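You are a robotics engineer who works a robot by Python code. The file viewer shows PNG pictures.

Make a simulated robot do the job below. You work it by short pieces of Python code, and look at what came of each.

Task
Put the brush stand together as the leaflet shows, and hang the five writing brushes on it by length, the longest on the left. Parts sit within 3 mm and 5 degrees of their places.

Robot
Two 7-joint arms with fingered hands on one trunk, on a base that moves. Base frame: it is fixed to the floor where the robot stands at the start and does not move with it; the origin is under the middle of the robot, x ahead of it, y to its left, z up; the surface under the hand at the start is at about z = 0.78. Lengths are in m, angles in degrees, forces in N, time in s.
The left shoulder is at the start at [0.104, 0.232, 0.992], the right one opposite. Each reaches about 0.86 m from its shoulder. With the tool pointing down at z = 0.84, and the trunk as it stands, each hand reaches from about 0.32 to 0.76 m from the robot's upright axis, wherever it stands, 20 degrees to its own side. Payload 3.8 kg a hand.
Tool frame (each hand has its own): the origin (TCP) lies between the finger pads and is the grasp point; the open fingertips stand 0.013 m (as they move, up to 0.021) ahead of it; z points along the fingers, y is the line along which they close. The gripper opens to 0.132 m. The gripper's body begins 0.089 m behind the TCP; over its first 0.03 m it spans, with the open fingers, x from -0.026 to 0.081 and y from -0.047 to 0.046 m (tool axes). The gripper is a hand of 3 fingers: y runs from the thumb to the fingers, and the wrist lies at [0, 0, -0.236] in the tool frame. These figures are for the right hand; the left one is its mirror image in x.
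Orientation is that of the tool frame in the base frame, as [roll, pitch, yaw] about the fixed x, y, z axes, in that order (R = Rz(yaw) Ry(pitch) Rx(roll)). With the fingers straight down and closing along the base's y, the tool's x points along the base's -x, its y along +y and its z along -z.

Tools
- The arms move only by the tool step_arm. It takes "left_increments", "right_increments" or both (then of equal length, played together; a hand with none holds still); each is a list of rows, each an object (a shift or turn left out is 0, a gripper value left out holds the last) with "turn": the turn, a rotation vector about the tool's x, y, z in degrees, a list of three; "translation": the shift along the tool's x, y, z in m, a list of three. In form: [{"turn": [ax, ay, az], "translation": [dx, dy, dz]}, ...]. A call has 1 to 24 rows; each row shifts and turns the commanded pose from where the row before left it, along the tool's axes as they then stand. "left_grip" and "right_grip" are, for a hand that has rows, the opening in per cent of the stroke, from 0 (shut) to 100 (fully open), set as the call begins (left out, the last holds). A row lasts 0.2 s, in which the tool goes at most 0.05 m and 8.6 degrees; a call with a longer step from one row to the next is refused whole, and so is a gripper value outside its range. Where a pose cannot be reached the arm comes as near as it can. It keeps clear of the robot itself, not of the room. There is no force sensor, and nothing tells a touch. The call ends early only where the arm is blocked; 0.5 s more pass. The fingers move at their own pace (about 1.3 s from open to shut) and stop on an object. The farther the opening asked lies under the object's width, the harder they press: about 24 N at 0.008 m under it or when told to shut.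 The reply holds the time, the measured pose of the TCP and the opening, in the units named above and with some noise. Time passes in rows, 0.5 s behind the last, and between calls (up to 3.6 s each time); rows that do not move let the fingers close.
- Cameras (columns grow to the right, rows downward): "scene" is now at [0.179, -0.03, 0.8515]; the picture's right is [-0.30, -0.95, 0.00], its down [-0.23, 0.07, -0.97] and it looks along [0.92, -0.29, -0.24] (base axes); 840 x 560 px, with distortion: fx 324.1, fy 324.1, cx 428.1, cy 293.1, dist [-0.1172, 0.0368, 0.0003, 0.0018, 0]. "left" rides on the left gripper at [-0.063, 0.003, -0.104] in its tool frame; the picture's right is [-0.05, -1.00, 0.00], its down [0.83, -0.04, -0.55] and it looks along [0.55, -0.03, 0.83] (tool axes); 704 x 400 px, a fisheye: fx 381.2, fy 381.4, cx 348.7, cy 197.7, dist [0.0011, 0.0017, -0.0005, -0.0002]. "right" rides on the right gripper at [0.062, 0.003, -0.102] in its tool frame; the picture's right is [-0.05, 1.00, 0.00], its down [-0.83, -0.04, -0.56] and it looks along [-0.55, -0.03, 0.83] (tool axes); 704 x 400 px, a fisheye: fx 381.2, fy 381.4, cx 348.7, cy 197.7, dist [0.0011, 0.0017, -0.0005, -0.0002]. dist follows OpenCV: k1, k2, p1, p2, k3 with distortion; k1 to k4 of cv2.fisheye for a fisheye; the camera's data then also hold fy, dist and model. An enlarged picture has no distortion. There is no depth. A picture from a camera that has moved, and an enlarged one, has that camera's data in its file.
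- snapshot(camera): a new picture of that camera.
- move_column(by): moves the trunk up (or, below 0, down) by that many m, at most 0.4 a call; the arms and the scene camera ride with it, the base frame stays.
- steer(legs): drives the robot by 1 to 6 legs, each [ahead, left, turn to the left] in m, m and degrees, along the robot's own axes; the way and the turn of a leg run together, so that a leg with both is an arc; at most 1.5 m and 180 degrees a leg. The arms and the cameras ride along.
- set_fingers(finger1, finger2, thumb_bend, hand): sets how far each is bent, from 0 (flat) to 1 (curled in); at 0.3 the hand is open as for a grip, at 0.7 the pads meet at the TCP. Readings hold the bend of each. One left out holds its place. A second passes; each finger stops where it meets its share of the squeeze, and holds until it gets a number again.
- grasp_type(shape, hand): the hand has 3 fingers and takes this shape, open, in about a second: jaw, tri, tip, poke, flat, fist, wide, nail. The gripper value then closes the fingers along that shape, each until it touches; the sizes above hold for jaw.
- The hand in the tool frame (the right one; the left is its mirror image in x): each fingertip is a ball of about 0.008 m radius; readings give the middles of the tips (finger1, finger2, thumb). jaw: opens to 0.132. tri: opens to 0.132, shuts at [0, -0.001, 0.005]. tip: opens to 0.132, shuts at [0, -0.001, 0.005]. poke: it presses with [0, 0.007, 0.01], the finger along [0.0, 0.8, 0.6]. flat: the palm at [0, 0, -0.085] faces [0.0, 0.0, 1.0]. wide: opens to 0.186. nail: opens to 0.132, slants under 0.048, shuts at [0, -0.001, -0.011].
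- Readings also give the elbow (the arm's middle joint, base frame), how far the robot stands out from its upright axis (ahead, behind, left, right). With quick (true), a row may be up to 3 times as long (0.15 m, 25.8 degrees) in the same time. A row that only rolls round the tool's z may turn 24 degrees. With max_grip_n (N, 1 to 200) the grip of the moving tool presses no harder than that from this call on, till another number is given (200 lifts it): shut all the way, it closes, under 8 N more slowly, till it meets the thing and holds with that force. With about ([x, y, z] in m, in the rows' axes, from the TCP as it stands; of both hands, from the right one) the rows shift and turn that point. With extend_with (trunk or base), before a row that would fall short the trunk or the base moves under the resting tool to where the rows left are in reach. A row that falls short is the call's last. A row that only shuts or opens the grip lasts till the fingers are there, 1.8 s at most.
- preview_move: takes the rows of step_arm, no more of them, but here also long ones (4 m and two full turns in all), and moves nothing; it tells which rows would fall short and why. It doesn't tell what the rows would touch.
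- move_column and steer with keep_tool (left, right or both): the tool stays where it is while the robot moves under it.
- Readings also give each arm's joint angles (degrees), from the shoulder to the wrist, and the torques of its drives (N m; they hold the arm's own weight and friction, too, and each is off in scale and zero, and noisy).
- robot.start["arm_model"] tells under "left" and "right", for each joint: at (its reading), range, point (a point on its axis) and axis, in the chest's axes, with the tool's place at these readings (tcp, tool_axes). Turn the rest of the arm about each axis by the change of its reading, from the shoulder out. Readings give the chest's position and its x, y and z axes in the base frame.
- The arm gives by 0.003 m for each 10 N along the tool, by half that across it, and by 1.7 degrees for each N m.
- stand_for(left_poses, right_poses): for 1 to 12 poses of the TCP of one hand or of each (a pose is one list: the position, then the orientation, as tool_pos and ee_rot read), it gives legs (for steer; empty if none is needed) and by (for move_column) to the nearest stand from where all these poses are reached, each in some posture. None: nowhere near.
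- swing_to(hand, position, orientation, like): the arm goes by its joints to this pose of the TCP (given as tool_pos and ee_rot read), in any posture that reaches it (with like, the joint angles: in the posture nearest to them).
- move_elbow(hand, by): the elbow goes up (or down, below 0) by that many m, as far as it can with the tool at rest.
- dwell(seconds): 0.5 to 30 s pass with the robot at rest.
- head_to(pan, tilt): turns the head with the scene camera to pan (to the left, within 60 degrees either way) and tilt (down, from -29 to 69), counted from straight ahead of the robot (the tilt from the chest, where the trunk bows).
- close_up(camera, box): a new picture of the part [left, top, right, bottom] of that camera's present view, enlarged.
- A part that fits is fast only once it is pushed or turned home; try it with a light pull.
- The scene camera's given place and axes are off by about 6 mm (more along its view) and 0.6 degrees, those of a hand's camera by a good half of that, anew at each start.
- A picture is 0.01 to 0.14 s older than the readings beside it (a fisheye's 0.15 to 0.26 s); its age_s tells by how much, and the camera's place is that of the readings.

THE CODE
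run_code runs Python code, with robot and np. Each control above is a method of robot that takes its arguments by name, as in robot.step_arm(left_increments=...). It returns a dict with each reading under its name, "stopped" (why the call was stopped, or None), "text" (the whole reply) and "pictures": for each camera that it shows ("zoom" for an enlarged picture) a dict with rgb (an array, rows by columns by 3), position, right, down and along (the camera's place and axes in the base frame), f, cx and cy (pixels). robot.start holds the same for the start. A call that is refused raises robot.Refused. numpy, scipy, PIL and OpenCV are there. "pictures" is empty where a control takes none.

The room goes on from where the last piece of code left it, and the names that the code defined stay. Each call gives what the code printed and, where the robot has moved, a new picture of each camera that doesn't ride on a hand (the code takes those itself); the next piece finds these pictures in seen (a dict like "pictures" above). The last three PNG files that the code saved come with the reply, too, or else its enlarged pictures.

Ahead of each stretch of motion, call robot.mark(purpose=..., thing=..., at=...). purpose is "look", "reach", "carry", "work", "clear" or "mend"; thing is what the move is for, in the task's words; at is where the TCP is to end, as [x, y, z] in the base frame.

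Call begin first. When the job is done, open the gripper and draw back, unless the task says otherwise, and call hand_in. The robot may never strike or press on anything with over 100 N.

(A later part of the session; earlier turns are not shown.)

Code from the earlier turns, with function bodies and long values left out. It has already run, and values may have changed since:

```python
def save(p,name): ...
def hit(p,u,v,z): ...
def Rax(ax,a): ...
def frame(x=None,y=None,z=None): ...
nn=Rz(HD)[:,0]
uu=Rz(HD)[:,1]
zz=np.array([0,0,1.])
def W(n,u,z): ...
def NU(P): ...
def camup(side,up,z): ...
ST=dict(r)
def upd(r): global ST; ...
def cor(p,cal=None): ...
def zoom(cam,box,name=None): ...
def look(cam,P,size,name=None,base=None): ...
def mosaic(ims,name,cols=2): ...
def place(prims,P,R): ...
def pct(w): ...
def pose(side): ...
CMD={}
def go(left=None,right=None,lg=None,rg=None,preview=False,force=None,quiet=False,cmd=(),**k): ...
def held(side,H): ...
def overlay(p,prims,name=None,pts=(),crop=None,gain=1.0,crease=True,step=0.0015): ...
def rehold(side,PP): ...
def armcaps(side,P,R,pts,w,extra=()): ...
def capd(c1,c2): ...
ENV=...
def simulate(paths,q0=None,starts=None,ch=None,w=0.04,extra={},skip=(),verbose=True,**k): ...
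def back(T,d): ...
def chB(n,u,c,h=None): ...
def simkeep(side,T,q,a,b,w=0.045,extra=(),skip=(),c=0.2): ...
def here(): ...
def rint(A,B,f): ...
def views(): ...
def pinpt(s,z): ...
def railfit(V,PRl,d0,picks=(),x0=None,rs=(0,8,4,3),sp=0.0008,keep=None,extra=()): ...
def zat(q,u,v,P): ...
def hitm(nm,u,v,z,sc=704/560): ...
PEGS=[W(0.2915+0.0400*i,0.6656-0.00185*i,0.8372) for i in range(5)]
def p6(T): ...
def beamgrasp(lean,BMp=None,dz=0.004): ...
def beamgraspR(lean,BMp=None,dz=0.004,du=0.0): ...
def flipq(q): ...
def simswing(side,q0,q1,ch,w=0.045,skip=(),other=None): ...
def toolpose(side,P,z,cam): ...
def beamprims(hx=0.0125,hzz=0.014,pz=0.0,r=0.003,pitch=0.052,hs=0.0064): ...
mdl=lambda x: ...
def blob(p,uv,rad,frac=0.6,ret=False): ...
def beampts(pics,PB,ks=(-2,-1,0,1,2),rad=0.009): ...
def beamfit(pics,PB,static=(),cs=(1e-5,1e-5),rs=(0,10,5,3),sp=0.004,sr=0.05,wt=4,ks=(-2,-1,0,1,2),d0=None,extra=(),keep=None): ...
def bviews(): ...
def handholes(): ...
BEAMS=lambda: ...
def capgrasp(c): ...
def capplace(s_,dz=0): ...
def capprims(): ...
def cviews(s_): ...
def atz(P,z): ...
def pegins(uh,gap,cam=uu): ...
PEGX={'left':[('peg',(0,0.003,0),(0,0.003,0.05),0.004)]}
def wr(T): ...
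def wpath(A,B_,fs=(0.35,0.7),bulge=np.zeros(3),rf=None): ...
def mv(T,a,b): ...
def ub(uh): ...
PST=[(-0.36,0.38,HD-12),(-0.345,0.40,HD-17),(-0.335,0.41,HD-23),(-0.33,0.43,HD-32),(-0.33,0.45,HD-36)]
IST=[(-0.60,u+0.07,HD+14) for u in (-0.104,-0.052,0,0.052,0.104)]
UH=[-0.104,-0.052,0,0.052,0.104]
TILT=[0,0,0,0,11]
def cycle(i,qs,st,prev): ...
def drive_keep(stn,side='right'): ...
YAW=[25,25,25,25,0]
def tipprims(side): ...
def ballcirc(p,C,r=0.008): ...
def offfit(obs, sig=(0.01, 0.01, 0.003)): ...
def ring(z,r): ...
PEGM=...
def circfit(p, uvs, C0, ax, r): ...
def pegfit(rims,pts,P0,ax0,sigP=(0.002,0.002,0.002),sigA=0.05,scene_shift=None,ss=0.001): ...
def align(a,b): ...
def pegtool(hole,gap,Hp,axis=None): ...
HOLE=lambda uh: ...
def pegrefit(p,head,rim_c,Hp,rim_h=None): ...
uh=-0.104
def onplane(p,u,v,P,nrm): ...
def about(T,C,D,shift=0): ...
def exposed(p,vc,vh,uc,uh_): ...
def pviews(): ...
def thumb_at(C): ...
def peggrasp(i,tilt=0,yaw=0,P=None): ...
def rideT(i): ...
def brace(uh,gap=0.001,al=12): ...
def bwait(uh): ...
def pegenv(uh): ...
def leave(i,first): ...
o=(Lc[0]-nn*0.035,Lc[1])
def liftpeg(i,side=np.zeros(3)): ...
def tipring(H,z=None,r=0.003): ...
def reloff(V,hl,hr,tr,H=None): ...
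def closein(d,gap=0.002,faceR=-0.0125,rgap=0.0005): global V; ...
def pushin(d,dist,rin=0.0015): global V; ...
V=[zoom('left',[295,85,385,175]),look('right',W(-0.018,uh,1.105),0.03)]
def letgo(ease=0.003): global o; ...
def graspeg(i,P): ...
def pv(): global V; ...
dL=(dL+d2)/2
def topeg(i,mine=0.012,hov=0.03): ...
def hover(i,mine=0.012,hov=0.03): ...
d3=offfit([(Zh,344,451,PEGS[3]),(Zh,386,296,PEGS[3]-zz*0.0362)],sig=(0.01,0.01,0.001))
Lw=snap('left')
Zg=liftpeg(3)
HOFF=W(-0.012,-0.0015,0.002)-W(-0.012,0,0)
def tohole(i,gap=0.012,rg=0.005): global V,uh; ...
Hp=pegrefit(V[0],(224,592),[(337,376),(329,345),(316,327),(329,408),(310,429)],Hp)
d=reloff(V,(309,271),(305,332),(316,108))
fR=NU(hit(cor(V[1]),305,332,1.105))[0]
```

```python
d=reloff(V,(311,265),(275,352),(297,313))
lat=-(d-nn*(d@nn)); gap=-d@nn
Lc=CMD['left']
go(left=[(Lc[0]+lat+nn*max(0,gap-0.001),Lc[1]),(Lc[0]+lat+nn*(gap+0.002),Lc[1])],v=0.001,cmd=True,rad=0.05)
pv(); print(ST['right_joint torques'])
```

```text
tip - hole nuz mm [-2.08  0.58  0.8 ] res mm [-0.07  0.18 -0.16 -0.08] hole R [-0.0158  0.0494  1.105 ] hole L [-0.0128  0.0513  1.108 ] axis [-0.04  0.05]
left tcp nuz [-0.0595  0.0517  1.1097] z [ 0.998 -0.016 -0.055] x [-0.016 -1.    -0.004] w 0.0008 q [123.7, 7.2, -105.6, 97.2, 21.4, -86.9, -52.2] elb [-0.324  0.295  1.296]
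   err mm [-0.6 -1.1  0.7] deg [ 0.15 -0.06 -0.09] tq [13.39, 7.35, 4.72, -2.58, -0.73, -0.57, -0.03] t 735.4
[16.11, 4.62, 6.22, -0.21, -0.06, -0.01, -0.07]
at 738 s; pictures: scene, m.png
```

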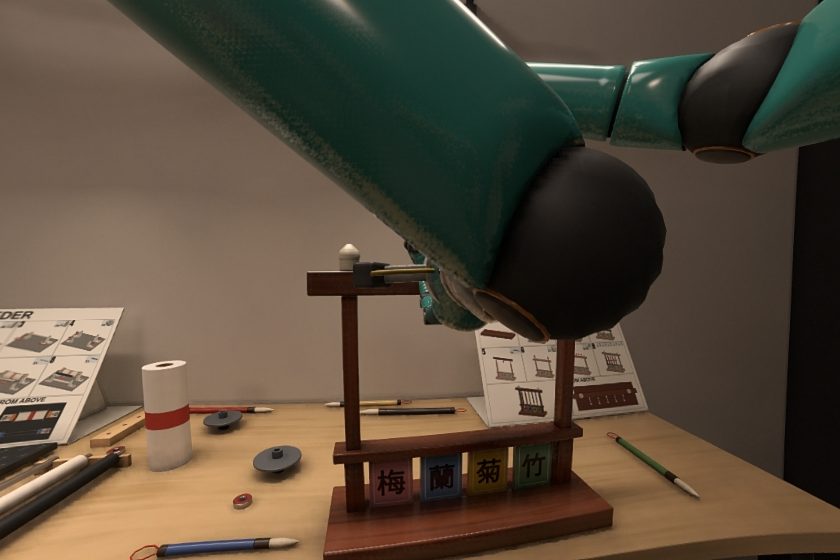

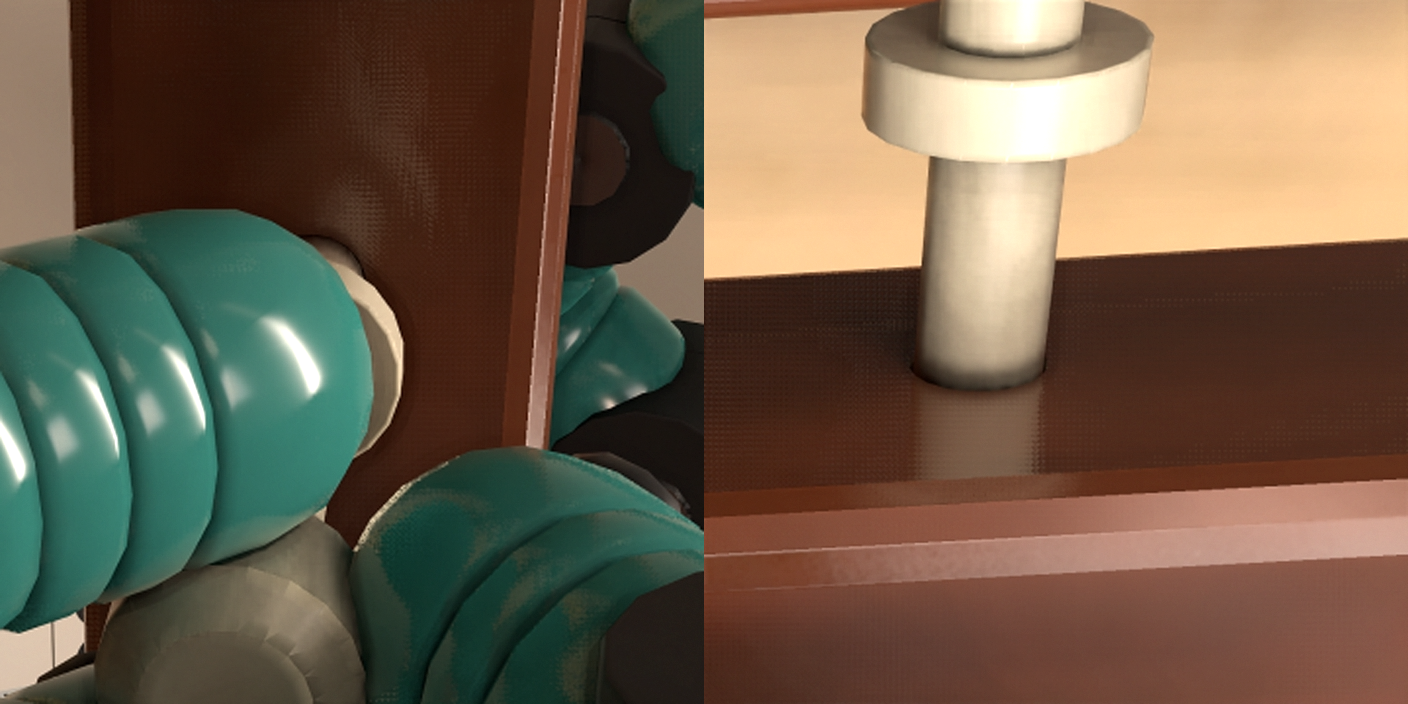

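```python
Lc=CMD['left']
go(left=[(Lc[0]+nn*0.009+uu*0.0004,Lc[1])],v=0.002,cmd=True)
pv(); print(ST['right_joint torques'],ST['left_fingertips'])
```

```text
left tcp nuz [-0.0519  0.0525  1.1093] z [ 0.998 -0.017 -0.054] x [-0.018 -1.    -0.004] w 0.0017 q [123.4, 7.2, -105.8, 95.7, 21.1, -85.5, -52.6] elb [-0.325  0.296  1.293]
   err mm [-2.1 -0.7  0.3] deg [ 0.16 -0.13 -0.18] tq [13.26, 9.01, 4.02, -3.67, -0.84, -0.57, -0.04] t 741.2
[15.91, 3.94, 6.11, 0.48, 0.44, -0.38, -0.14] [[-0.0126, 0.0061, 0.0047], [0.0125, 0.0077, 0.0051], [-0.0001, -0.0089, 0.0045]]
at 744 s; pictures: scene, m.png
```

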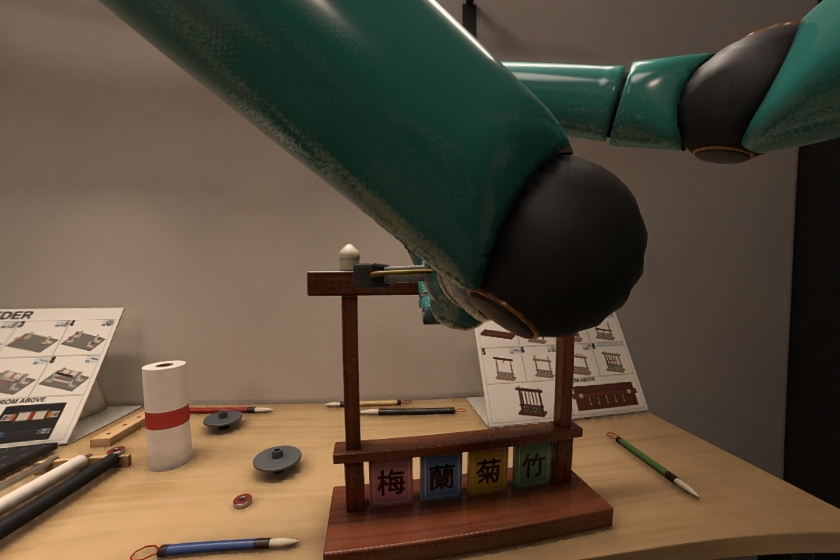

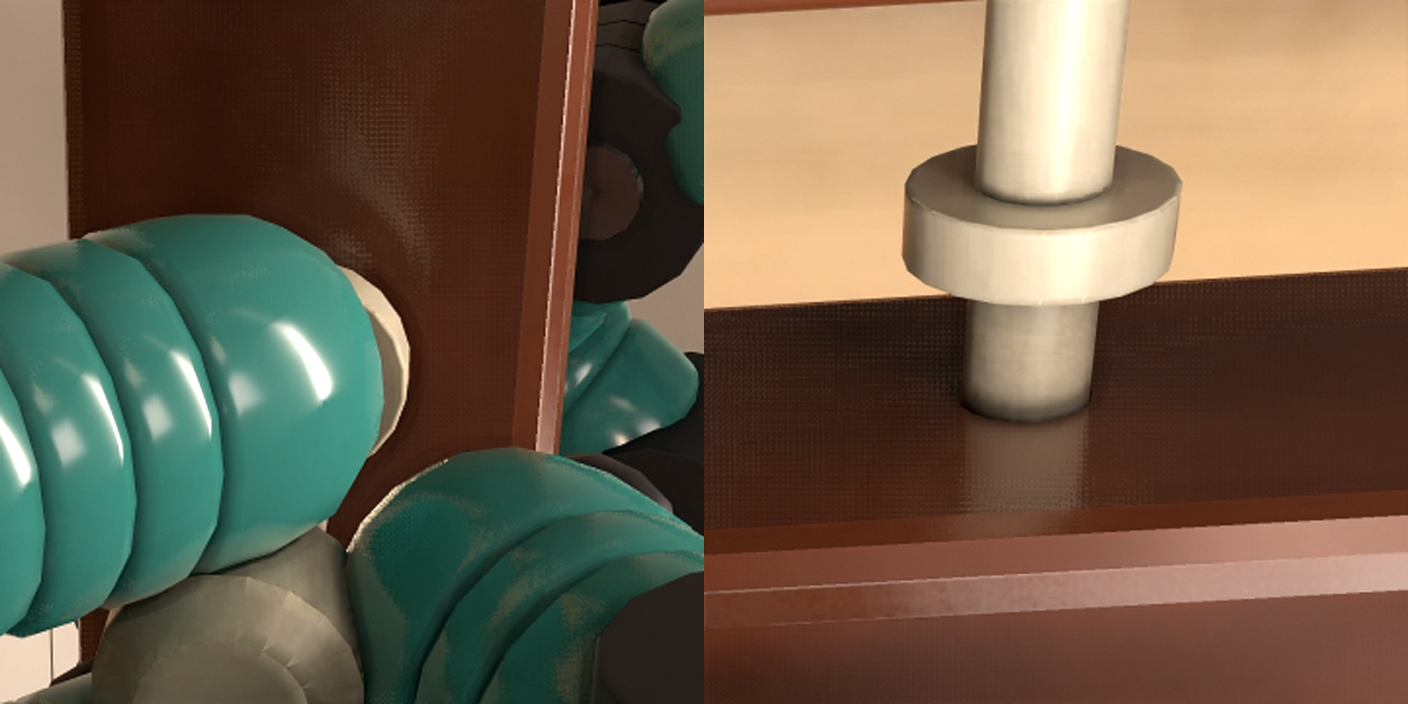

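```python
print('exposed',exposed(V[1],305,398,333,322))
Lc=CMD['left']
go(left=[(Lc[0]+nn*0.0025,Lc[1])],v=0.002,cmd=True)
print(ST['right_joint torques'],ST['left_fingertips'])
Zq=letgo()
```

```text
exposed [ 6.446   0.9059 -6.    ]
left tcp nuz [-0.0499  0.051   1.11  ] z [ 0.998 -0.017 -0.055] x [-0.017 -1.    -0.002] w 0.0012 q [123.3, 7.0, -105.8, 95.1, 21.1, -85.1, -52.8] elb [-0.324  0.294  1.294]
   err mm [-2.5 -2.2  1. ] deg [ 0.08 -0.03 -0.17] tq [13.14, 8.83, 3.77, -4.38, -0.81, -0.54, -0.05] t 746.6
[15.27, 3.44, 5.68, 0.79, 0.85, -0.72, -0.19] [[-0.0122, 0.005, 0.0042], [0.0125, 0.0077, 0.0051], [-0.0001, -0.0089, 0.0045]]
left width 0.0229 [[-0.0116, 0.0203, 0.0055], [0.0126, 0.0199, 0.0054], [0.0001, -0.0204, 0.0034]] [0.63, 0.63, 0.63]
left tcp nuz [-0.0877  0.0531  1.1125] z [ 0.998 -0.016 -0.054] x [-0.016 -1.    -0.001] w 0.0226 q [124.3, 7.5, -104.4, 102.7, 22.0, -92.0, -51.3] elb [-0.327  0.297  1.301]
   err mm [-0.3 -0.   3.5] deg [ 0.   -0.09 -0.09] tq [13.5, 6.76, 4.97, -1.81, -0.64, -0.67, -0.04] t 751.8
at 754 s; pictures: scene, m.png
```

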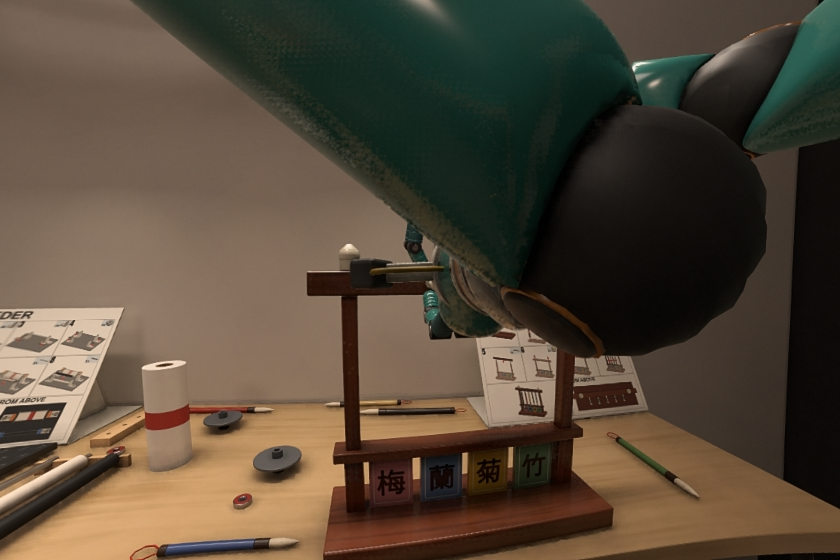

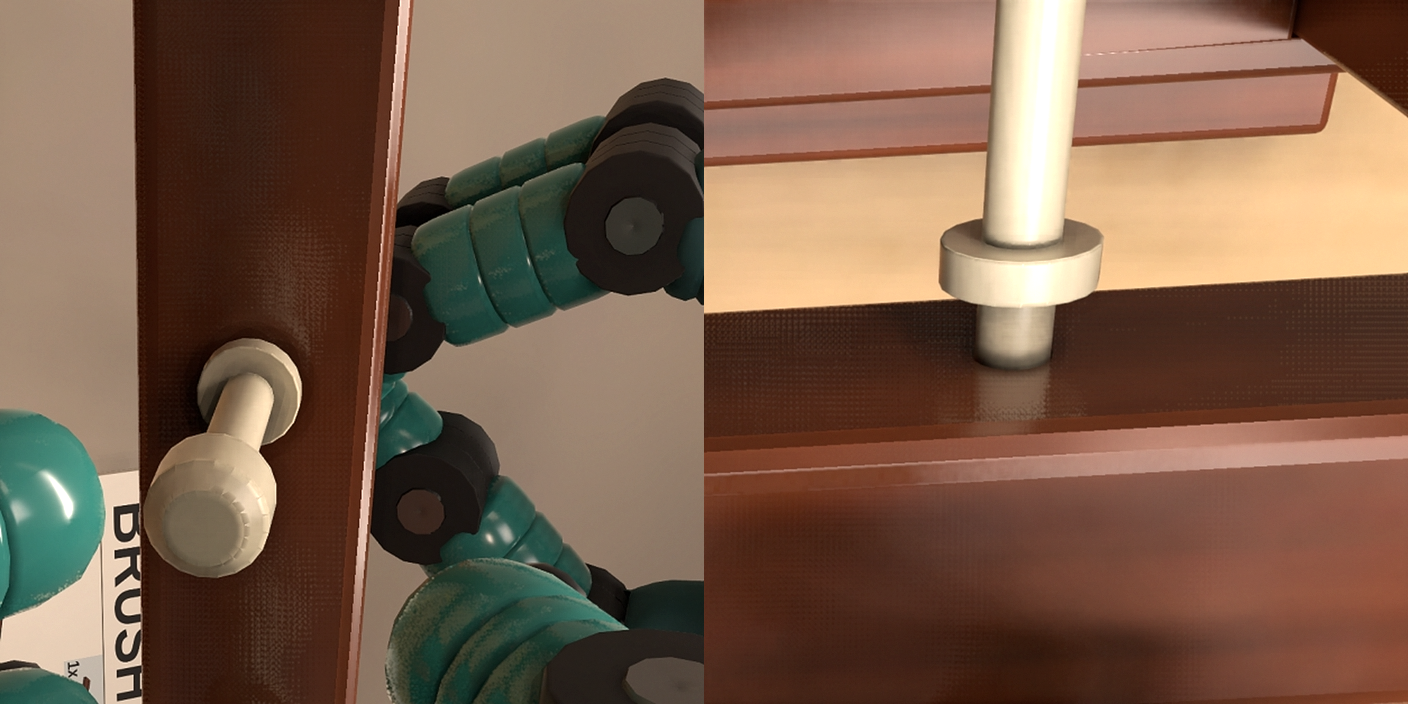

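```python
dL=(dL+d3)/2
for g in (0.018,0.005,0.0):
    cs=armcaps('right',*brace(0.104,g),None,0.0); print(g,capd(cs,[('capL',)+ENV['capL']]),capd(cs,[('postL',)+ENV['postL']]))
Lw2=Lw
for uv in [(100,62),(170,110),(330,226),(380,262),(440,302),(330,232),(380,272),(440,318)]: print(uv,NU(hit(cor(Lw2),*uv,0.78)))
Zs=look('scene',W(0.104*0,0.12,1.12),0.16); save(Zs,'x.png')
```

```text
0.018 (np.float64(0.017313832110858032), 'f1c', 'capL') (np.float64(0.024429701998807618), 'f1c', 'postL')
0.005 (np.float64(0.009189166670037512), 'f1c', 'capL') (np.float64(0.01783598491392961), 'f1c', 'postL')
0.0 (np.float64(0.006934888297090576), 'f1c', 'capL') (np.float64(0.01610144351836778), 'f1c', 'postL')
(n, u, c, h=None)
(100, 62) [0.483  0.5265 0.78  ]
(170, 110) [0.484  0.5844 0.78  ]
(330, 226) [0.4928 0.7076 0.78  ]
(380, 262) [0.4969 0.7521 0.78  ]
(440, 302) [0.5009 0.8148 0.78  ]
(330, 232) [0.4969 0.7104 0.78  ]
(380, 272) [0.5044 0.7583 0.78  ]
(440, 318) [0.5149 0.8292 0.78  ]
at 757 s; pictures: x.png
```

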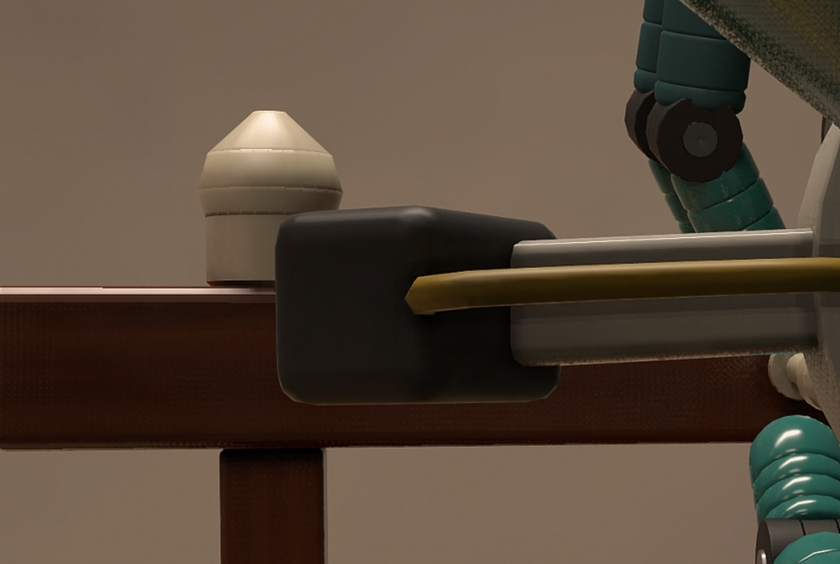

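```python
i=4
Ln=mv(rideT(4),PST[4],here())
s0=simulate({'left':wpath(o,Ln,rf=(0.35,0.8))},starts={'left':o},w={'left':0.022,'right':0.0},skip=('tbeam','capR'))
ch=chB(PST[4][0],PST[4][1],0.2,PST[4][2])
qr=simkeep('right',bwait(0.104),ST['right_joint angles'],here(),PST[4],w=0.0)
for yaw in (0,6,12):
  for tilt in (9,12,15):
    G=peggrasp(4,tilt,yaw,PEGS[4]+W(0,0,0)-W(0,0,0))
    path=[(G[0]+zz*0.11-nn*0.045-uu*0.035,rint(rideT(4)[1],G[1],0.9)),(back(G,0.05)[0]-uu*0.012,G[1]),back(G,0.022),G]
    print(yaw,tilt,end=' ')
    a=simulate({'left':path},q0={'left':s0['q']['left'],'right':qr},starts={'left':rideT(4),'right':bwait(0.104)},ch=ch,w={'left':0.020,'right':0},skip=('pegs','pegs2','holder','tbeam','capR','capL'),v=0.01)
```

```text
n 25 ikerr 0.0 env (np.float64(0.024), 'right', 'f1b', 'peg52', 24) self (np.float64(0.068), 'thb', 'cam', 0) margin {'left': (9, 6)} {'left': ([98.0, 94.0, -90.0, 80.0, 109.0, -84.0, -24.0], [-0.59, 0.66, 1.28])}
keep 0.0002 (np.float64(0.016), 'f1a', 'tbeam', np.float64(0.0)) [104.  47. -64.  85.  96. -94. -64.] [-0.27 -0.02  1.27]
0 9 n 26 ikerr 0.0002 env (np.float64(0.009), 'left', 'plate', 'wall', 25) self (np.float64(0.347), 'upper', 'upper', 0) margin {'left': (32, 6)} {'left': ([72.0, 76.0, -92.0, 47.0, 117.0, -57.0, -74.0], [0.14, 0.74, 1.17])}
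0 12 n 26 ikerr 0.0002 env (np.float64(0.015), 'left', 'f2tip', 'wall', 25) self (np.float64(0.347), 'upper', 'upper', 0) margin {'left': (32, 6)} {'left': ([72.0, 79.0, -93.0, 54.0, 115.0, -52.0, -70.0], [0.13, 0.75, 1.18])}
0 15 n 26 ikerr 0.0002 env (np.float64(0.015), 'left', 'f2tip', 'wall', 25) self (np.float64(0.347), 'upper', 'upper', 0) margin {'left': (32, 6)} {'left': ([72.0, 82.0, -94.0, 59.0, 112.0, -47.0, -66.0], [0.13, 0.76, 1.19])}
6 9 n 26 ikerr 0.0002 env (np.float64(0.011), 'left', 'plate', 'wall', 25) self (np.float64(0.347), 'upper', 'upper', 0) margin {'left': (32, 6)} {'left': ([72.0, 77.0, -92.0, 48.0, 117.0, -56.0, -67.0], [0.14, 0.74, 1.18])}
6 12 n 26 ikerr 0.0002 env (np.float64(0.013), 'left', 'f2b', 'wall', 25) self (np.float64(0.347), 'upper', 'upper', 0) margin {'left': (32, 6)} {'left': ([72.0, 80.0, -94.0, 55.0, 115.0, -51.0, -63.0], [0.13, 0.75, 1.19])}
6 15 n 26 ikerr 0.0002 env (np.float64(0.013), 'left', 'f2tip', 'wall', 25) self (np.float64(0.347), 'upper', 'upper', 0) margin {'left': (32, 6)} {'left': ([72.0, 82.0, -95.0, 60.0, 111.0, -46.0, -59.0], [0.13, 0.76, 1.19])}
12 9 n 26 ikerr 0.0002 env (np.float64(0.009), 'left', 'f2b', 'wall', 25) self (np.float64(0.347), 'upper', 'upper', 0) margin {'left': (32, 6)} {'left': ([72.0, 77.0, -93.0, 50.0, 117.0, -55.0, -61.0], [0.14, 0.74, 1.18])}
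12 12 n 26 ikerr 0.0002 env (np.float64(0.01), 'left', 'f2b', 'wall', 25) self (np.float64(0.347), 'upper', 'upper', 0) margin {'left': (32, 6)} {'left': ([72.0, 80.0, -94.0, 55.0, 114.0, -50.0, -57.0], [0.13, 0.75, 1.19])}
12 15 n 26 ikerr 0.0002 env (np.float64(0.012), 'left', 'f2b', 'wall', 25) self (np.float64(0.347), 'upper', 'upper', 0) margin {'left': (32, 6)} {'left': ([72.0, 82.0, -95.0, 61.0, 111.0, -45.0, -53.0], [0.13, 0.76, 1.19])}
at 759 s; pictures: none, as the robot has not moved
```

```python
YAW[4]=3; TILT[4]=11
def brace(uh,gap=0.001,al=12):
    R=Rax(uu,-al)@camup('right',-nn,-zz); return (W(0.0335+gap,uh-(0.023 if uh>0.1 else 0.020),1.115),R)
def hover(i,mine=0.012,hov=0.03):
    G=peggrasp(i,TILT[i],YAW[i],PEGS[i]+dL)
    L0=pose('left')
    path=[(G[0]+zz*0.11-nn*0.045-uu*0.035,rint(L0[1],G[1],0.9)),(back(G,0.05)[0]-uu*0.012,G[1]),back(G,hov)]
    a=simulate({'left':path+[G]},w={'left':0.020,'right':0},skip=('pegs','pegs2','holder','tbeam','capR','capL'),v=0.01)
    if a['env'][0]<mine or a['err']>0.001: raise RuntimeError('check')
    go(left=path,lg=pct(0.020))
    Zh=look('left',PEGS[i]+dL-zz*0.015,0.06); Zs=look('scene',PEGS[i]+zz*0.005,0.13)
    mosaic([overlay(Zh,place(PEGM,PEGS[i]+dL,np.eye(3))),overlay(Zs,place(PEGM,PEGS[i],np.eye(3)),gain=1.2)],'m.png',2)
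    return Zh,Zs
robot.mark(purpose='reach',thing='peg',at=peggrasp(4,11,3)[0].tolist())
leave(3,[o])
Zh,Zs=topeg(4,0.008,0.024)
```

```text
n 25 ikerr 0.0001 env (np.float64(0.021), 'right', 'f1c', 'capL', 24) self (np.float64(0.069), 'thb', 'cam', 0) margin {'left': (9, 6), 'right': (16, 6)} {'left': ([98.0, 94.0, -90.0, 80.0, 109.0, -84.0, -24.0], [-0.59, 0.66, 1.28]), 'right': ([107.0, 47.0, -73.0, 59.0, 91.0, -95.0, -40.0], [-0.2, -0.13, 1.28])}
left tcp nuz [-0.282   0.7351  1.0432] z [ 0.073 -0.023 -0.997] x [ 0.26   0.966 -0.004] w 0.0226 q [87.4, 93.2, -77.7, 79.1, 106.2, -86.2, -23.9] elb [-0.59   0.666  1.27 ]
   err mm [ 2.4 -1.  -2.4] deg [-0.22 -0.01 -0.3 ] tq [11.02, 4.86, 5.97, -1.08, -0.01, 0.01, 0.05] t 765.7
right tcp nuz [0.0502 0.0794 1.1184] z [ 0.207 -0.    -0.978] x [-0.978 -0.001 -0.207] w 0.0002 q [101.5, 44.9, -63.2, 59.4, 83.1, -98.7, -40.5] elb [-0.202 -0.127  1.261]
   err mm [-1.3 -1.6 -1.6] deg [-0.01  0.05  0.05] tq [17.5, 5.16, 5.48, -0.16, -0.24, 0.05, -0.09] t 765.7
keep 0.0002 (np.float64(0.015), 'f1a', 'tbeam', np.float64(1.0)) [104.  48. -64.  85.  96. -94. -64.] [-0.27 -0.02  1.27]
riding arm (np.float64(0.087), 'f2c', 'wall', np.float64(1.0))
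base [-0.3274  0.4497] -47.2
kept to mm [-3.7  1.1 -0.7] t 776.4
right tcp nuz [0.0465 0.0805 1.1177] z [ 0.208 -0.006 -0.978] x [-0.978  0.003 -0.208] w 0.0002 q [99.1, 46.0, -57.3, 85.9, 91.4, -97.5, -63.9] elb [-0.267 -0.023  1.252]
left tcp nuz [0.3486 0.5992 1.0425] z [ 0.028 -0.072 -0.997] x [ 0.911  0.413 -0.004] w 0.0226 q [87.8, 93.6, -77.5, 79.6, 106.1, -86.4, -23.7] elb [0.104 0.793 1.269]
n 26 ikerr 0.0002 env (np.float64(0.011), 'left', 'f2b', 'wall', 25) self (np.float64(0.349), 'upper', 'upper', 0) margin {'left': (30, 6)} {'left': ([65.0, 78.0, -81.0, 52.0, 108.0, -56.0, -67.0], [0.14, 0.75, 1.17])}
left tcp nuz [0.4487 0.6602 0.8571] z [ 0.191 -0.078 -0.978] x [0.981 0.053 0.188] w 0.0199 q [66.7, 80.2, -80.1, 54.4, 107.2, -58.1, -65.0] elb [0.13  0.761 1.184]
   err mm [ 1.1 -2.  -1.9] deg [-0.14  0.16  0.02] tq [11.94, 10.92, 4.52, -1.54, -0.08, 0.27, 0.04] t 783.1
at 786 s; pictures: scene, m.png
```

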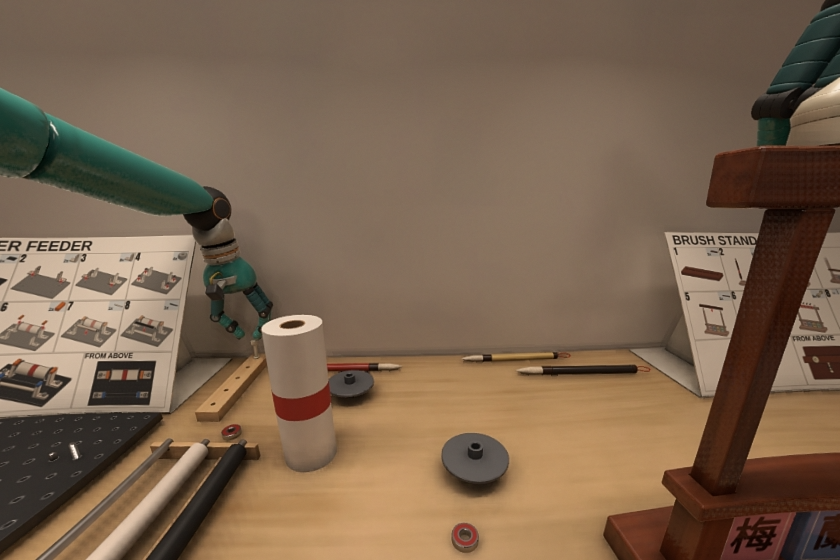

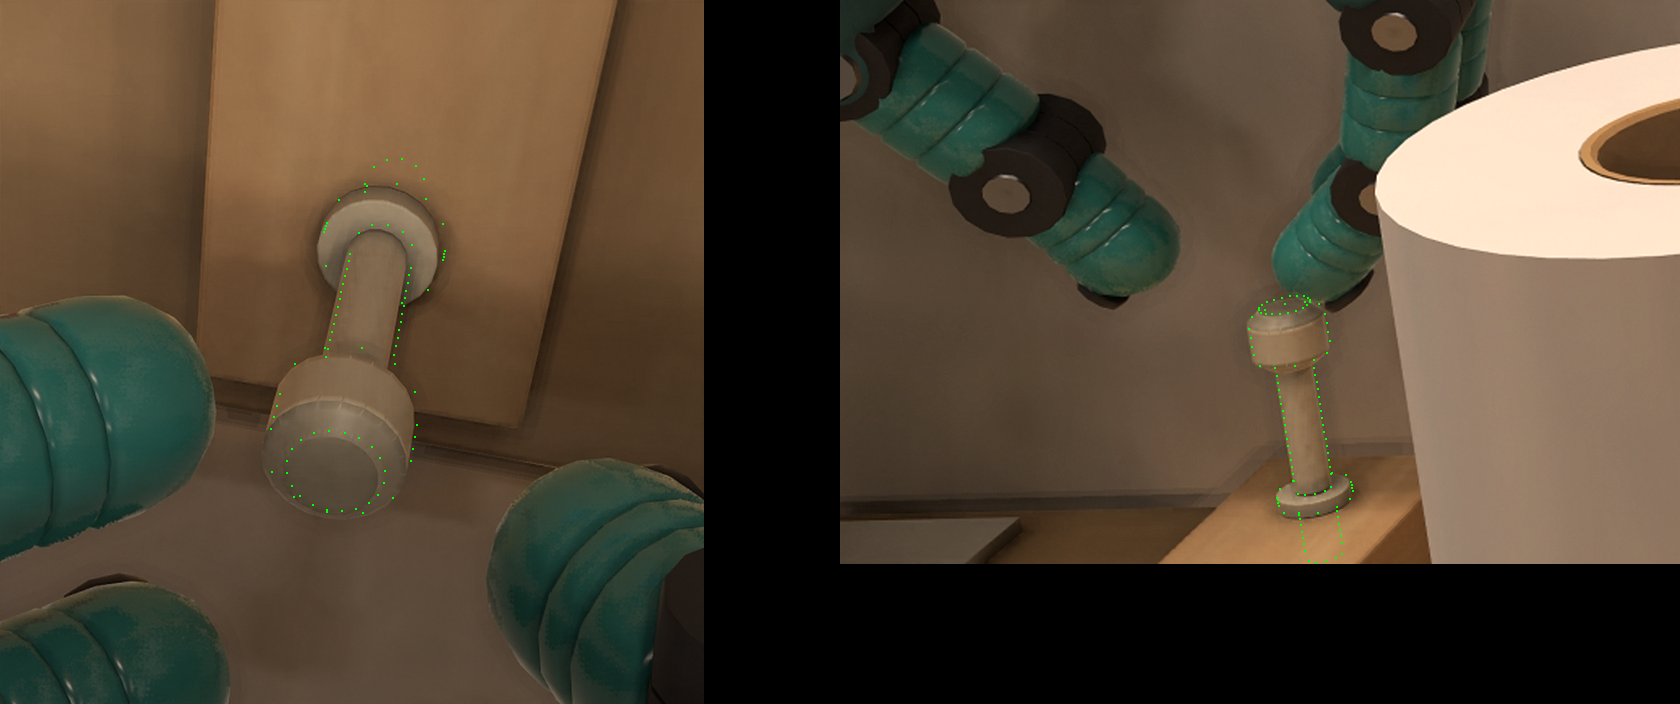

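```python
d4=offfit([(Zh,329,474,PEGS[4]),(Zh,378,252,PEGS[4]-zz*0.0362)],sig=(0.01,0.01,0.001))
Ph=hit(cor(Zh),329,474,PEGS[4][2]+d4[2]); print(NU(Ph),NU(PEGS[4]+d4))
Zg,eg=graspeg(4,Ph+zz*0.0002)
```

```text
shift nuz mm [ 3.21 -0.47  0.32] res [ 0.4 -0.6 -0.5  0.6]
[0.4548 0.6577 0.8375] [0.4547 0.6577 0.8375]
left tcp nuz [0.4521 0.6596 0.8371] z [ 0.193 -0.078 -0.978] x [0.981 0.053 0.189] w 0.0199 q [64.8, 77.3, -79.5, 50.4, 107.8, -56.9, -67.0] elb [0.131 0.749 1.166]
   err mm [-0.4 -0.2  1.4] deg [-0.14  0.07 -0.  ] tq [11.68, 10.72, 4.38, -1.72, -0.01, 0.23, 0.04] t 789.1
left width 0.0027 [[-0.0122, 0.0103, 0.0049], [0.0117, 0.009, 0.0046], [-0.0004, -0.0106, 0.0042]] [0.69, 0.69, 0.69]
at 793 s; pictures: scene, m.png
```

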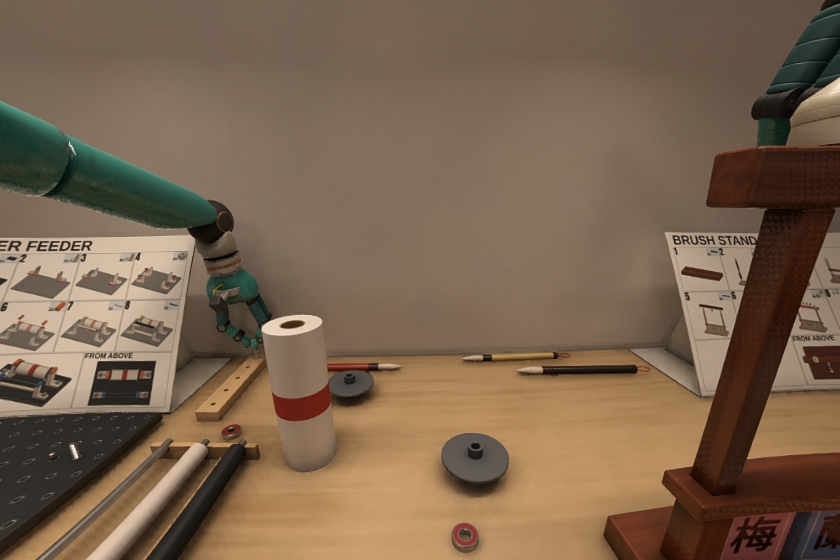

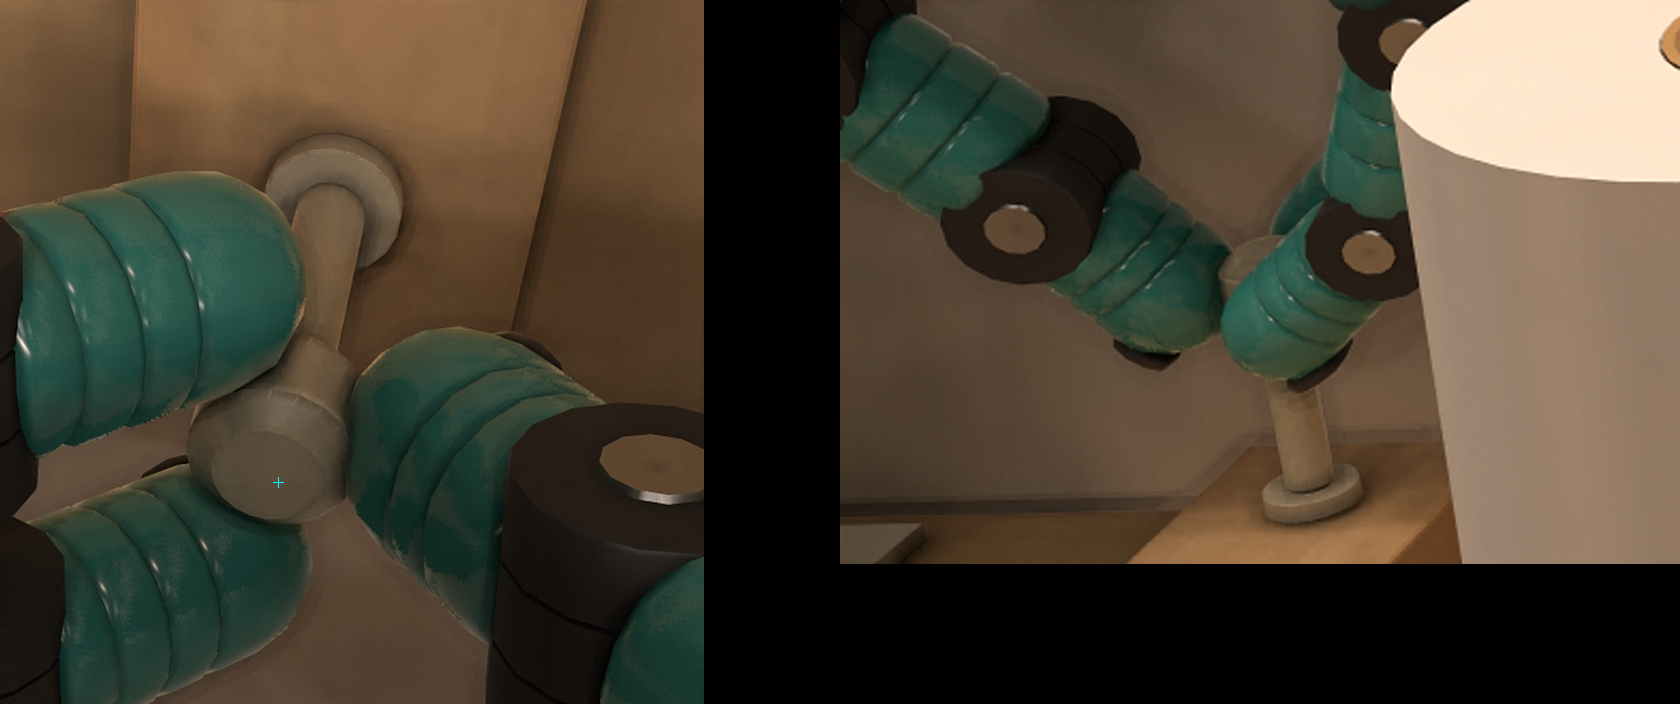

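```python
Hp=rehold('left',(Ph,frame(x=nn,z=zz)))
robot.mark(purpose='carry',thing='peg',at=pegtool(HOLE(UH[4]),-0.007,Hp)[0].tolist())
P0=CMD['left']
go(left=[(P0[0]+zz*0.018,P0[1]),(P0[0]+zz*0.032-nn*0.008-uu*0.004,P0[1])],cmd=True,v=0.008)
print(ST['left_fingertips'])
Zg=zoom('left',[265,55,415,205]); Zs=look('scene',PEGS[4]+zz*0.012,0.11)
mosaic([overlay(Zg,place(PEGM,*held('left',Hp)),step=0.0007),overlay(Zs,[],gain=1.2)],'m.png',2)
```

```text
left tcp nuz [0.4453 0.6557 0.8712] z [ 0.192 -0.075 -0.979] x [0.981 0.055 0.188] w 0.0018 q [67.3, 81.8, -79.0, 57.3, 105.5, -59.3, -62.7] elb [0.127 0.764 1.186]
   err mm [ 0.7 -0.1  3.5] deg [0.03 0.16 0.16] tq [11.74, 10.46, 4.97, -1.93, 0.01, 0.1, -0.02] t 797.0
[[-0.0122, 0.0103, 0.0049], [0.0113, 0.008, 0.006], [0.0005, -0.0092, 0.0037]]
at 800 s; pictures: scene, m.png
```

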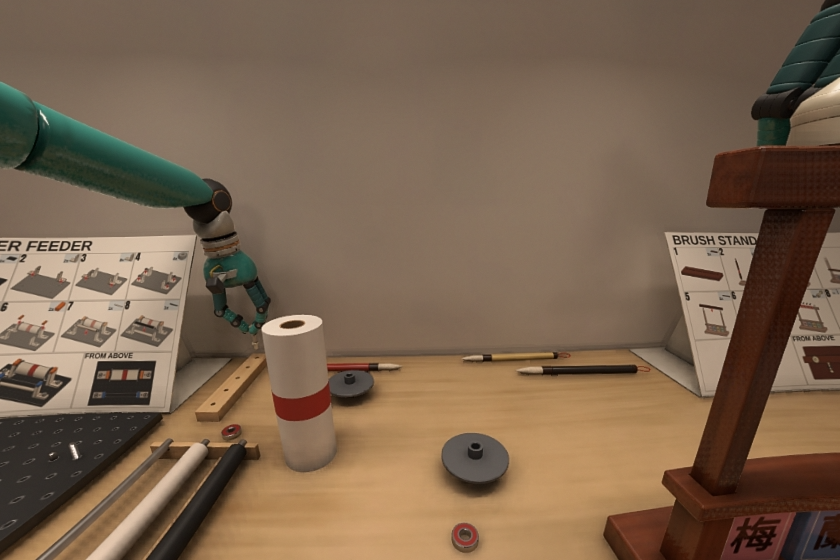

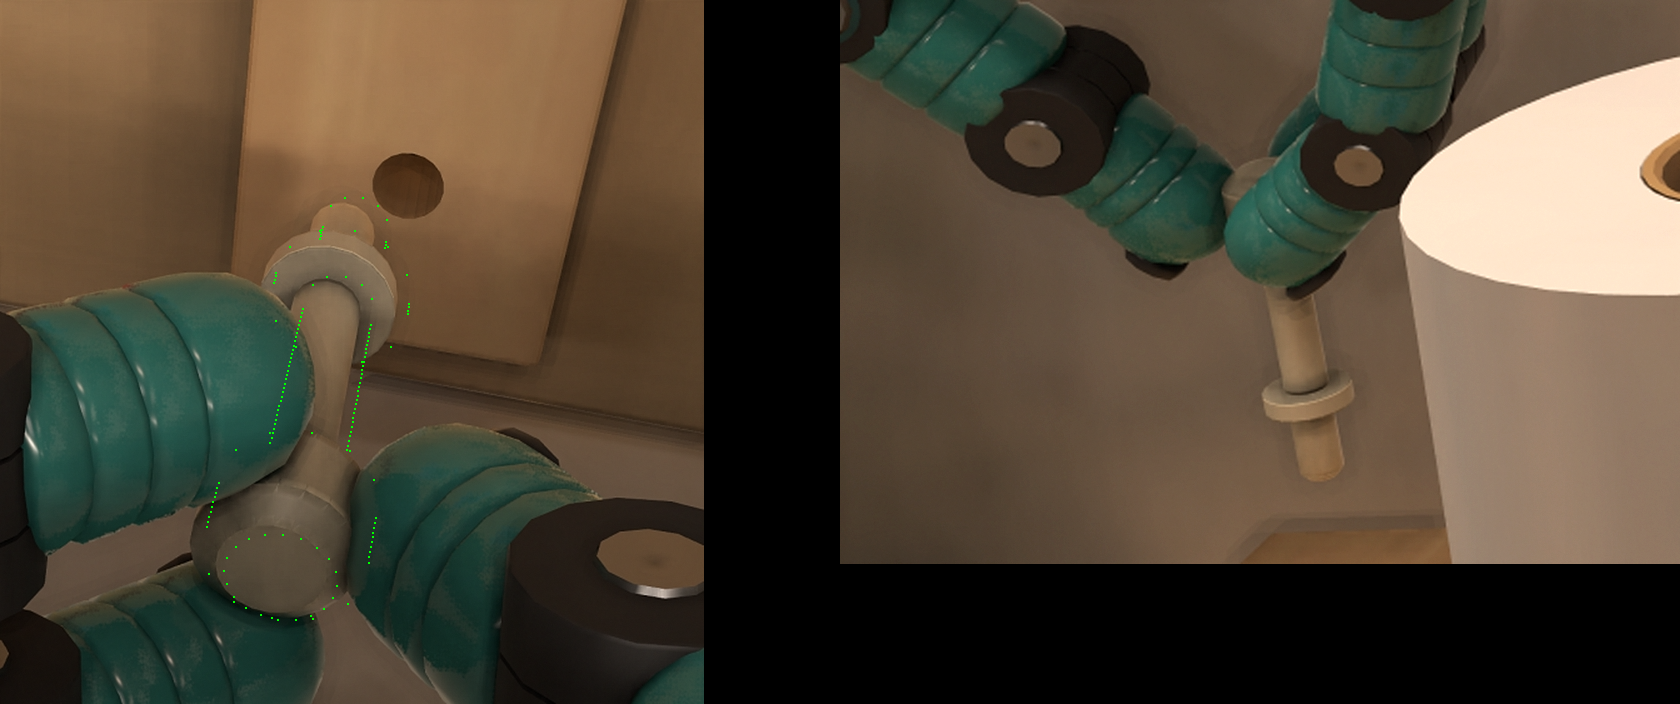

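```python
Hp=pegrefit(Zg,(272,570),[(393,307),(382,271),(352,249),(322,245),(290,255),(268,280),(384,340),(358,364)],Hp)
HOFF=W(-0.0123,-0.001,0.0025)-W(-0.012,0,0)
tohole(4)
```

```text
res [-3.6  1.2  2.3  0.6 -1.6 -3.5 -3.1  1.9  0.3 -0.5 -0.3 -0.3 -0.5 -0.3  0.1] head [1.82 2.62 0.39] axis deg [-9.17 -4.34] tip [-6.29 -1.21 50.29]
n 7 ikerr 0.0 env (np.float64(0.025), 'right', 'f1c', 'postL', 0) self (np.float64(0.349), 'upper', 'upper', 5) margin {'left': (28, 6)} {'left': ([87.0, 94.0, -76.0, 80.0, 106.0, -87.0, -23.0], [0.1, 0.79, 1.27])}
left tcp nuz [0.3469 0.5989 1.0432] z [ 0.038 -0.069 -0.997] x [0.908 0.42  0.006] w 0.0018 q [86.9, 93.7, -76.8, 80.2, 105.4, -86.2, -22.9] elb [0.1   0.795 1.269]
   err mm [-2.5 -0.7 -2.4] deg [-0.03 -0.37 -0.17] tq [10.62, 5.1, 6.22, -1.49, -0.03, 0.06, 0.03] t 805.0
keep 0.0002 (np.float64(0.011), 'f1a', 'tbeam', np.float64(0.0)) [103.  55. -70.  68.  90. -96. -40.] [-0.21 -0.12  1.27]
riding arm (np.float64(0.091), 'f2c', 'wall', np.float64(0.0))
base [-0.6046  0.1799] 2.6
kept to mm [-0.4 -1.3  1. ] t 815.0
right tcp nuz [0.046  0.0791 1.1187] z [ 0.209 -0.003 -0.978] x [-0.978  0.004 -0.209] w 0.0002 q [97.4, 52.7, -59.5, 66.6, 82.5, -100.3, -42.2] elb [-0.208 -0.117  1.255]
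left tcp nuz [-0.278   0.7912  1.0434] z [ 0.076 -0.015 -0.997] x [0.265 0.964 0.006] w 0.0019 q [86.9, 93.7, -76.8, 80.2, 105.4, -86.2, -22.9] elb [-0.588  0.725  1.268]
n 26 ikerr 0.0001 env (np.float64(0.011), 'right', 'f1c', 'capL', 25) self (np.float64(0.04), 'peg', 'f1b', 25) margin {'left': (11, 4), 'right': (15, 6)} {'left': ([123.0, 13.0, -106.0, 104.0, 15.0, -82.0, -51.0], [-0.33, 0.38, 1.31]), 'right': ([102.0, 56.0, -71.0, 69.0, 91.0, -95.0, -40.0], [-0.22, -0.13, 1.28])}
left tcp nuz [-0.0765  0.105   1.1105] z [ 0.984 -0.16  -0.076] x [-0.16  -0.987  0.004] w 0.0012 q [120.1, 13.2, -103.2, 104.4, 14.0, -83.1, -54.7] elb [-0.321  0.392  1.295]
   err mm [-1.6  0.1  0.4] deg [0.14 0.   0.02] tq [13.78, 6.95, 5.28, -1.79, -0.84, -0.46, 0.0] t 826.9
right tcp nuz [0.0384 0.0811 1.1142] z [ 0.208 -0.005 -0.978] x [-0.978  0.005 -0.208] w 0.0002 q [96.8, 53.4, -59.1, 69.4, 82.7, -100.4, -40.3] elb [-0.209 -0.119  1.247]
   err mm [-0.1  0.1 -0.8] deg [-0.22 -0.03 -0.37] tq [16.33, 5.61, 6.15, -0.08, -0.18, 0.09, -0.08] t 826.9
at 830 s; pictures: scene, m.png
```

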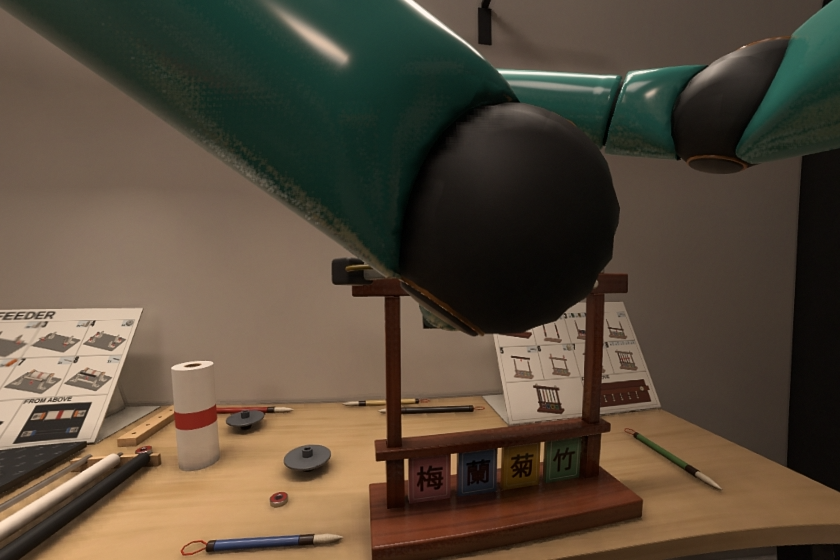

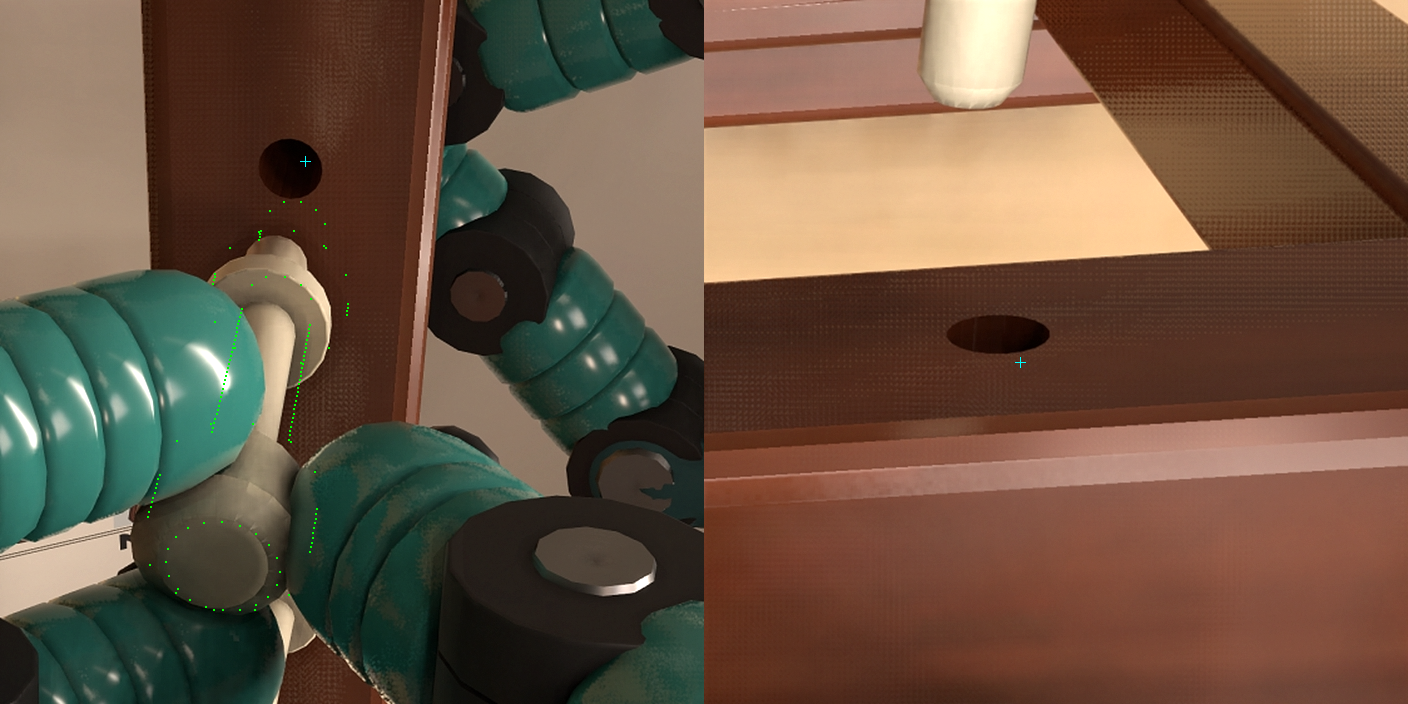

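```python
Zn=zoom('left',[275,55,425,205])
Hp=pegrefit(V[0],(212,566),[(326,335),(316,302),(292,282),(262,277),(232,286),(318,366),(292,387)],Hp)
d=reloff(V,(290,168),(294,334),(265,100))
fR=NU(hit(cor(V[1]),294,334,1.105))[0]
mosaic([overlay(V[0],tipring(Hp),step=0.0007,gain=1.2),overlay(Zn,tipring(Hp),step=0.0007,gain=1.2)],'m2.png',2)
if np.abs(d-nn*(d@nn)).max()<0.004: closein(d,gap=0.003,faceR=fR,rgap=0.0)
```

```text
res [-0.8  2.4  2.1 -2.4 -7.7 -2.3 -5.2  0.7  1.2  0.2 -0.4 -1.7 -0.8  0.3] head [2.18 3.34 0.86] axis deg [-4.36 -2.95] tip [-1.67  0.73 51.34]
tip - hole nuz mm [-13.    -3.23   0.1 ] res mm [-0.22  0.61 -0.44 -0.23] hole R [-0.0138  0.1024  1.105 ] hole L [-0.0127  0.1017  1.1058] axis [-4.83 -1.42]
left tcp nuz [-0.0659  0.1042  1.1099] z [ 0.996 -0.071 -0.051] x [-0.071 -0.997  0.007] w 0.0003 q [119.3, 9.4, -102.8, 99.3, 15.9, -87.1, -55.1] elb [-0.319  0.373  1.283]
   err mm [1.1 0.3 0.8] deg [-0.33 -0.    0.28] tq [13.71, 7.12, 5.09, -1.66, -0.81, -0.45, -0.05] t 834.6
right tcp nuz [0.0343 0.08   1.1154] z [ 0.212  0.006 -0.977] x [-0.977 -0.001 -0.212] w 0.0002 q [96.2, 54.4, -58.5, 71.5, 83.2, -100.3, -39.6] elb [-0.209 -0.127  1.253]
   err mm [ 0.9 -1.   0.4] deg [ 0.32 -0.26  0.11] tq [15.88, 5.51, 6.12, -0.08, -0.16, 0.03, -0.11] t 834.6
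at 837 s; pictures: scene, m2.png, m.png
```

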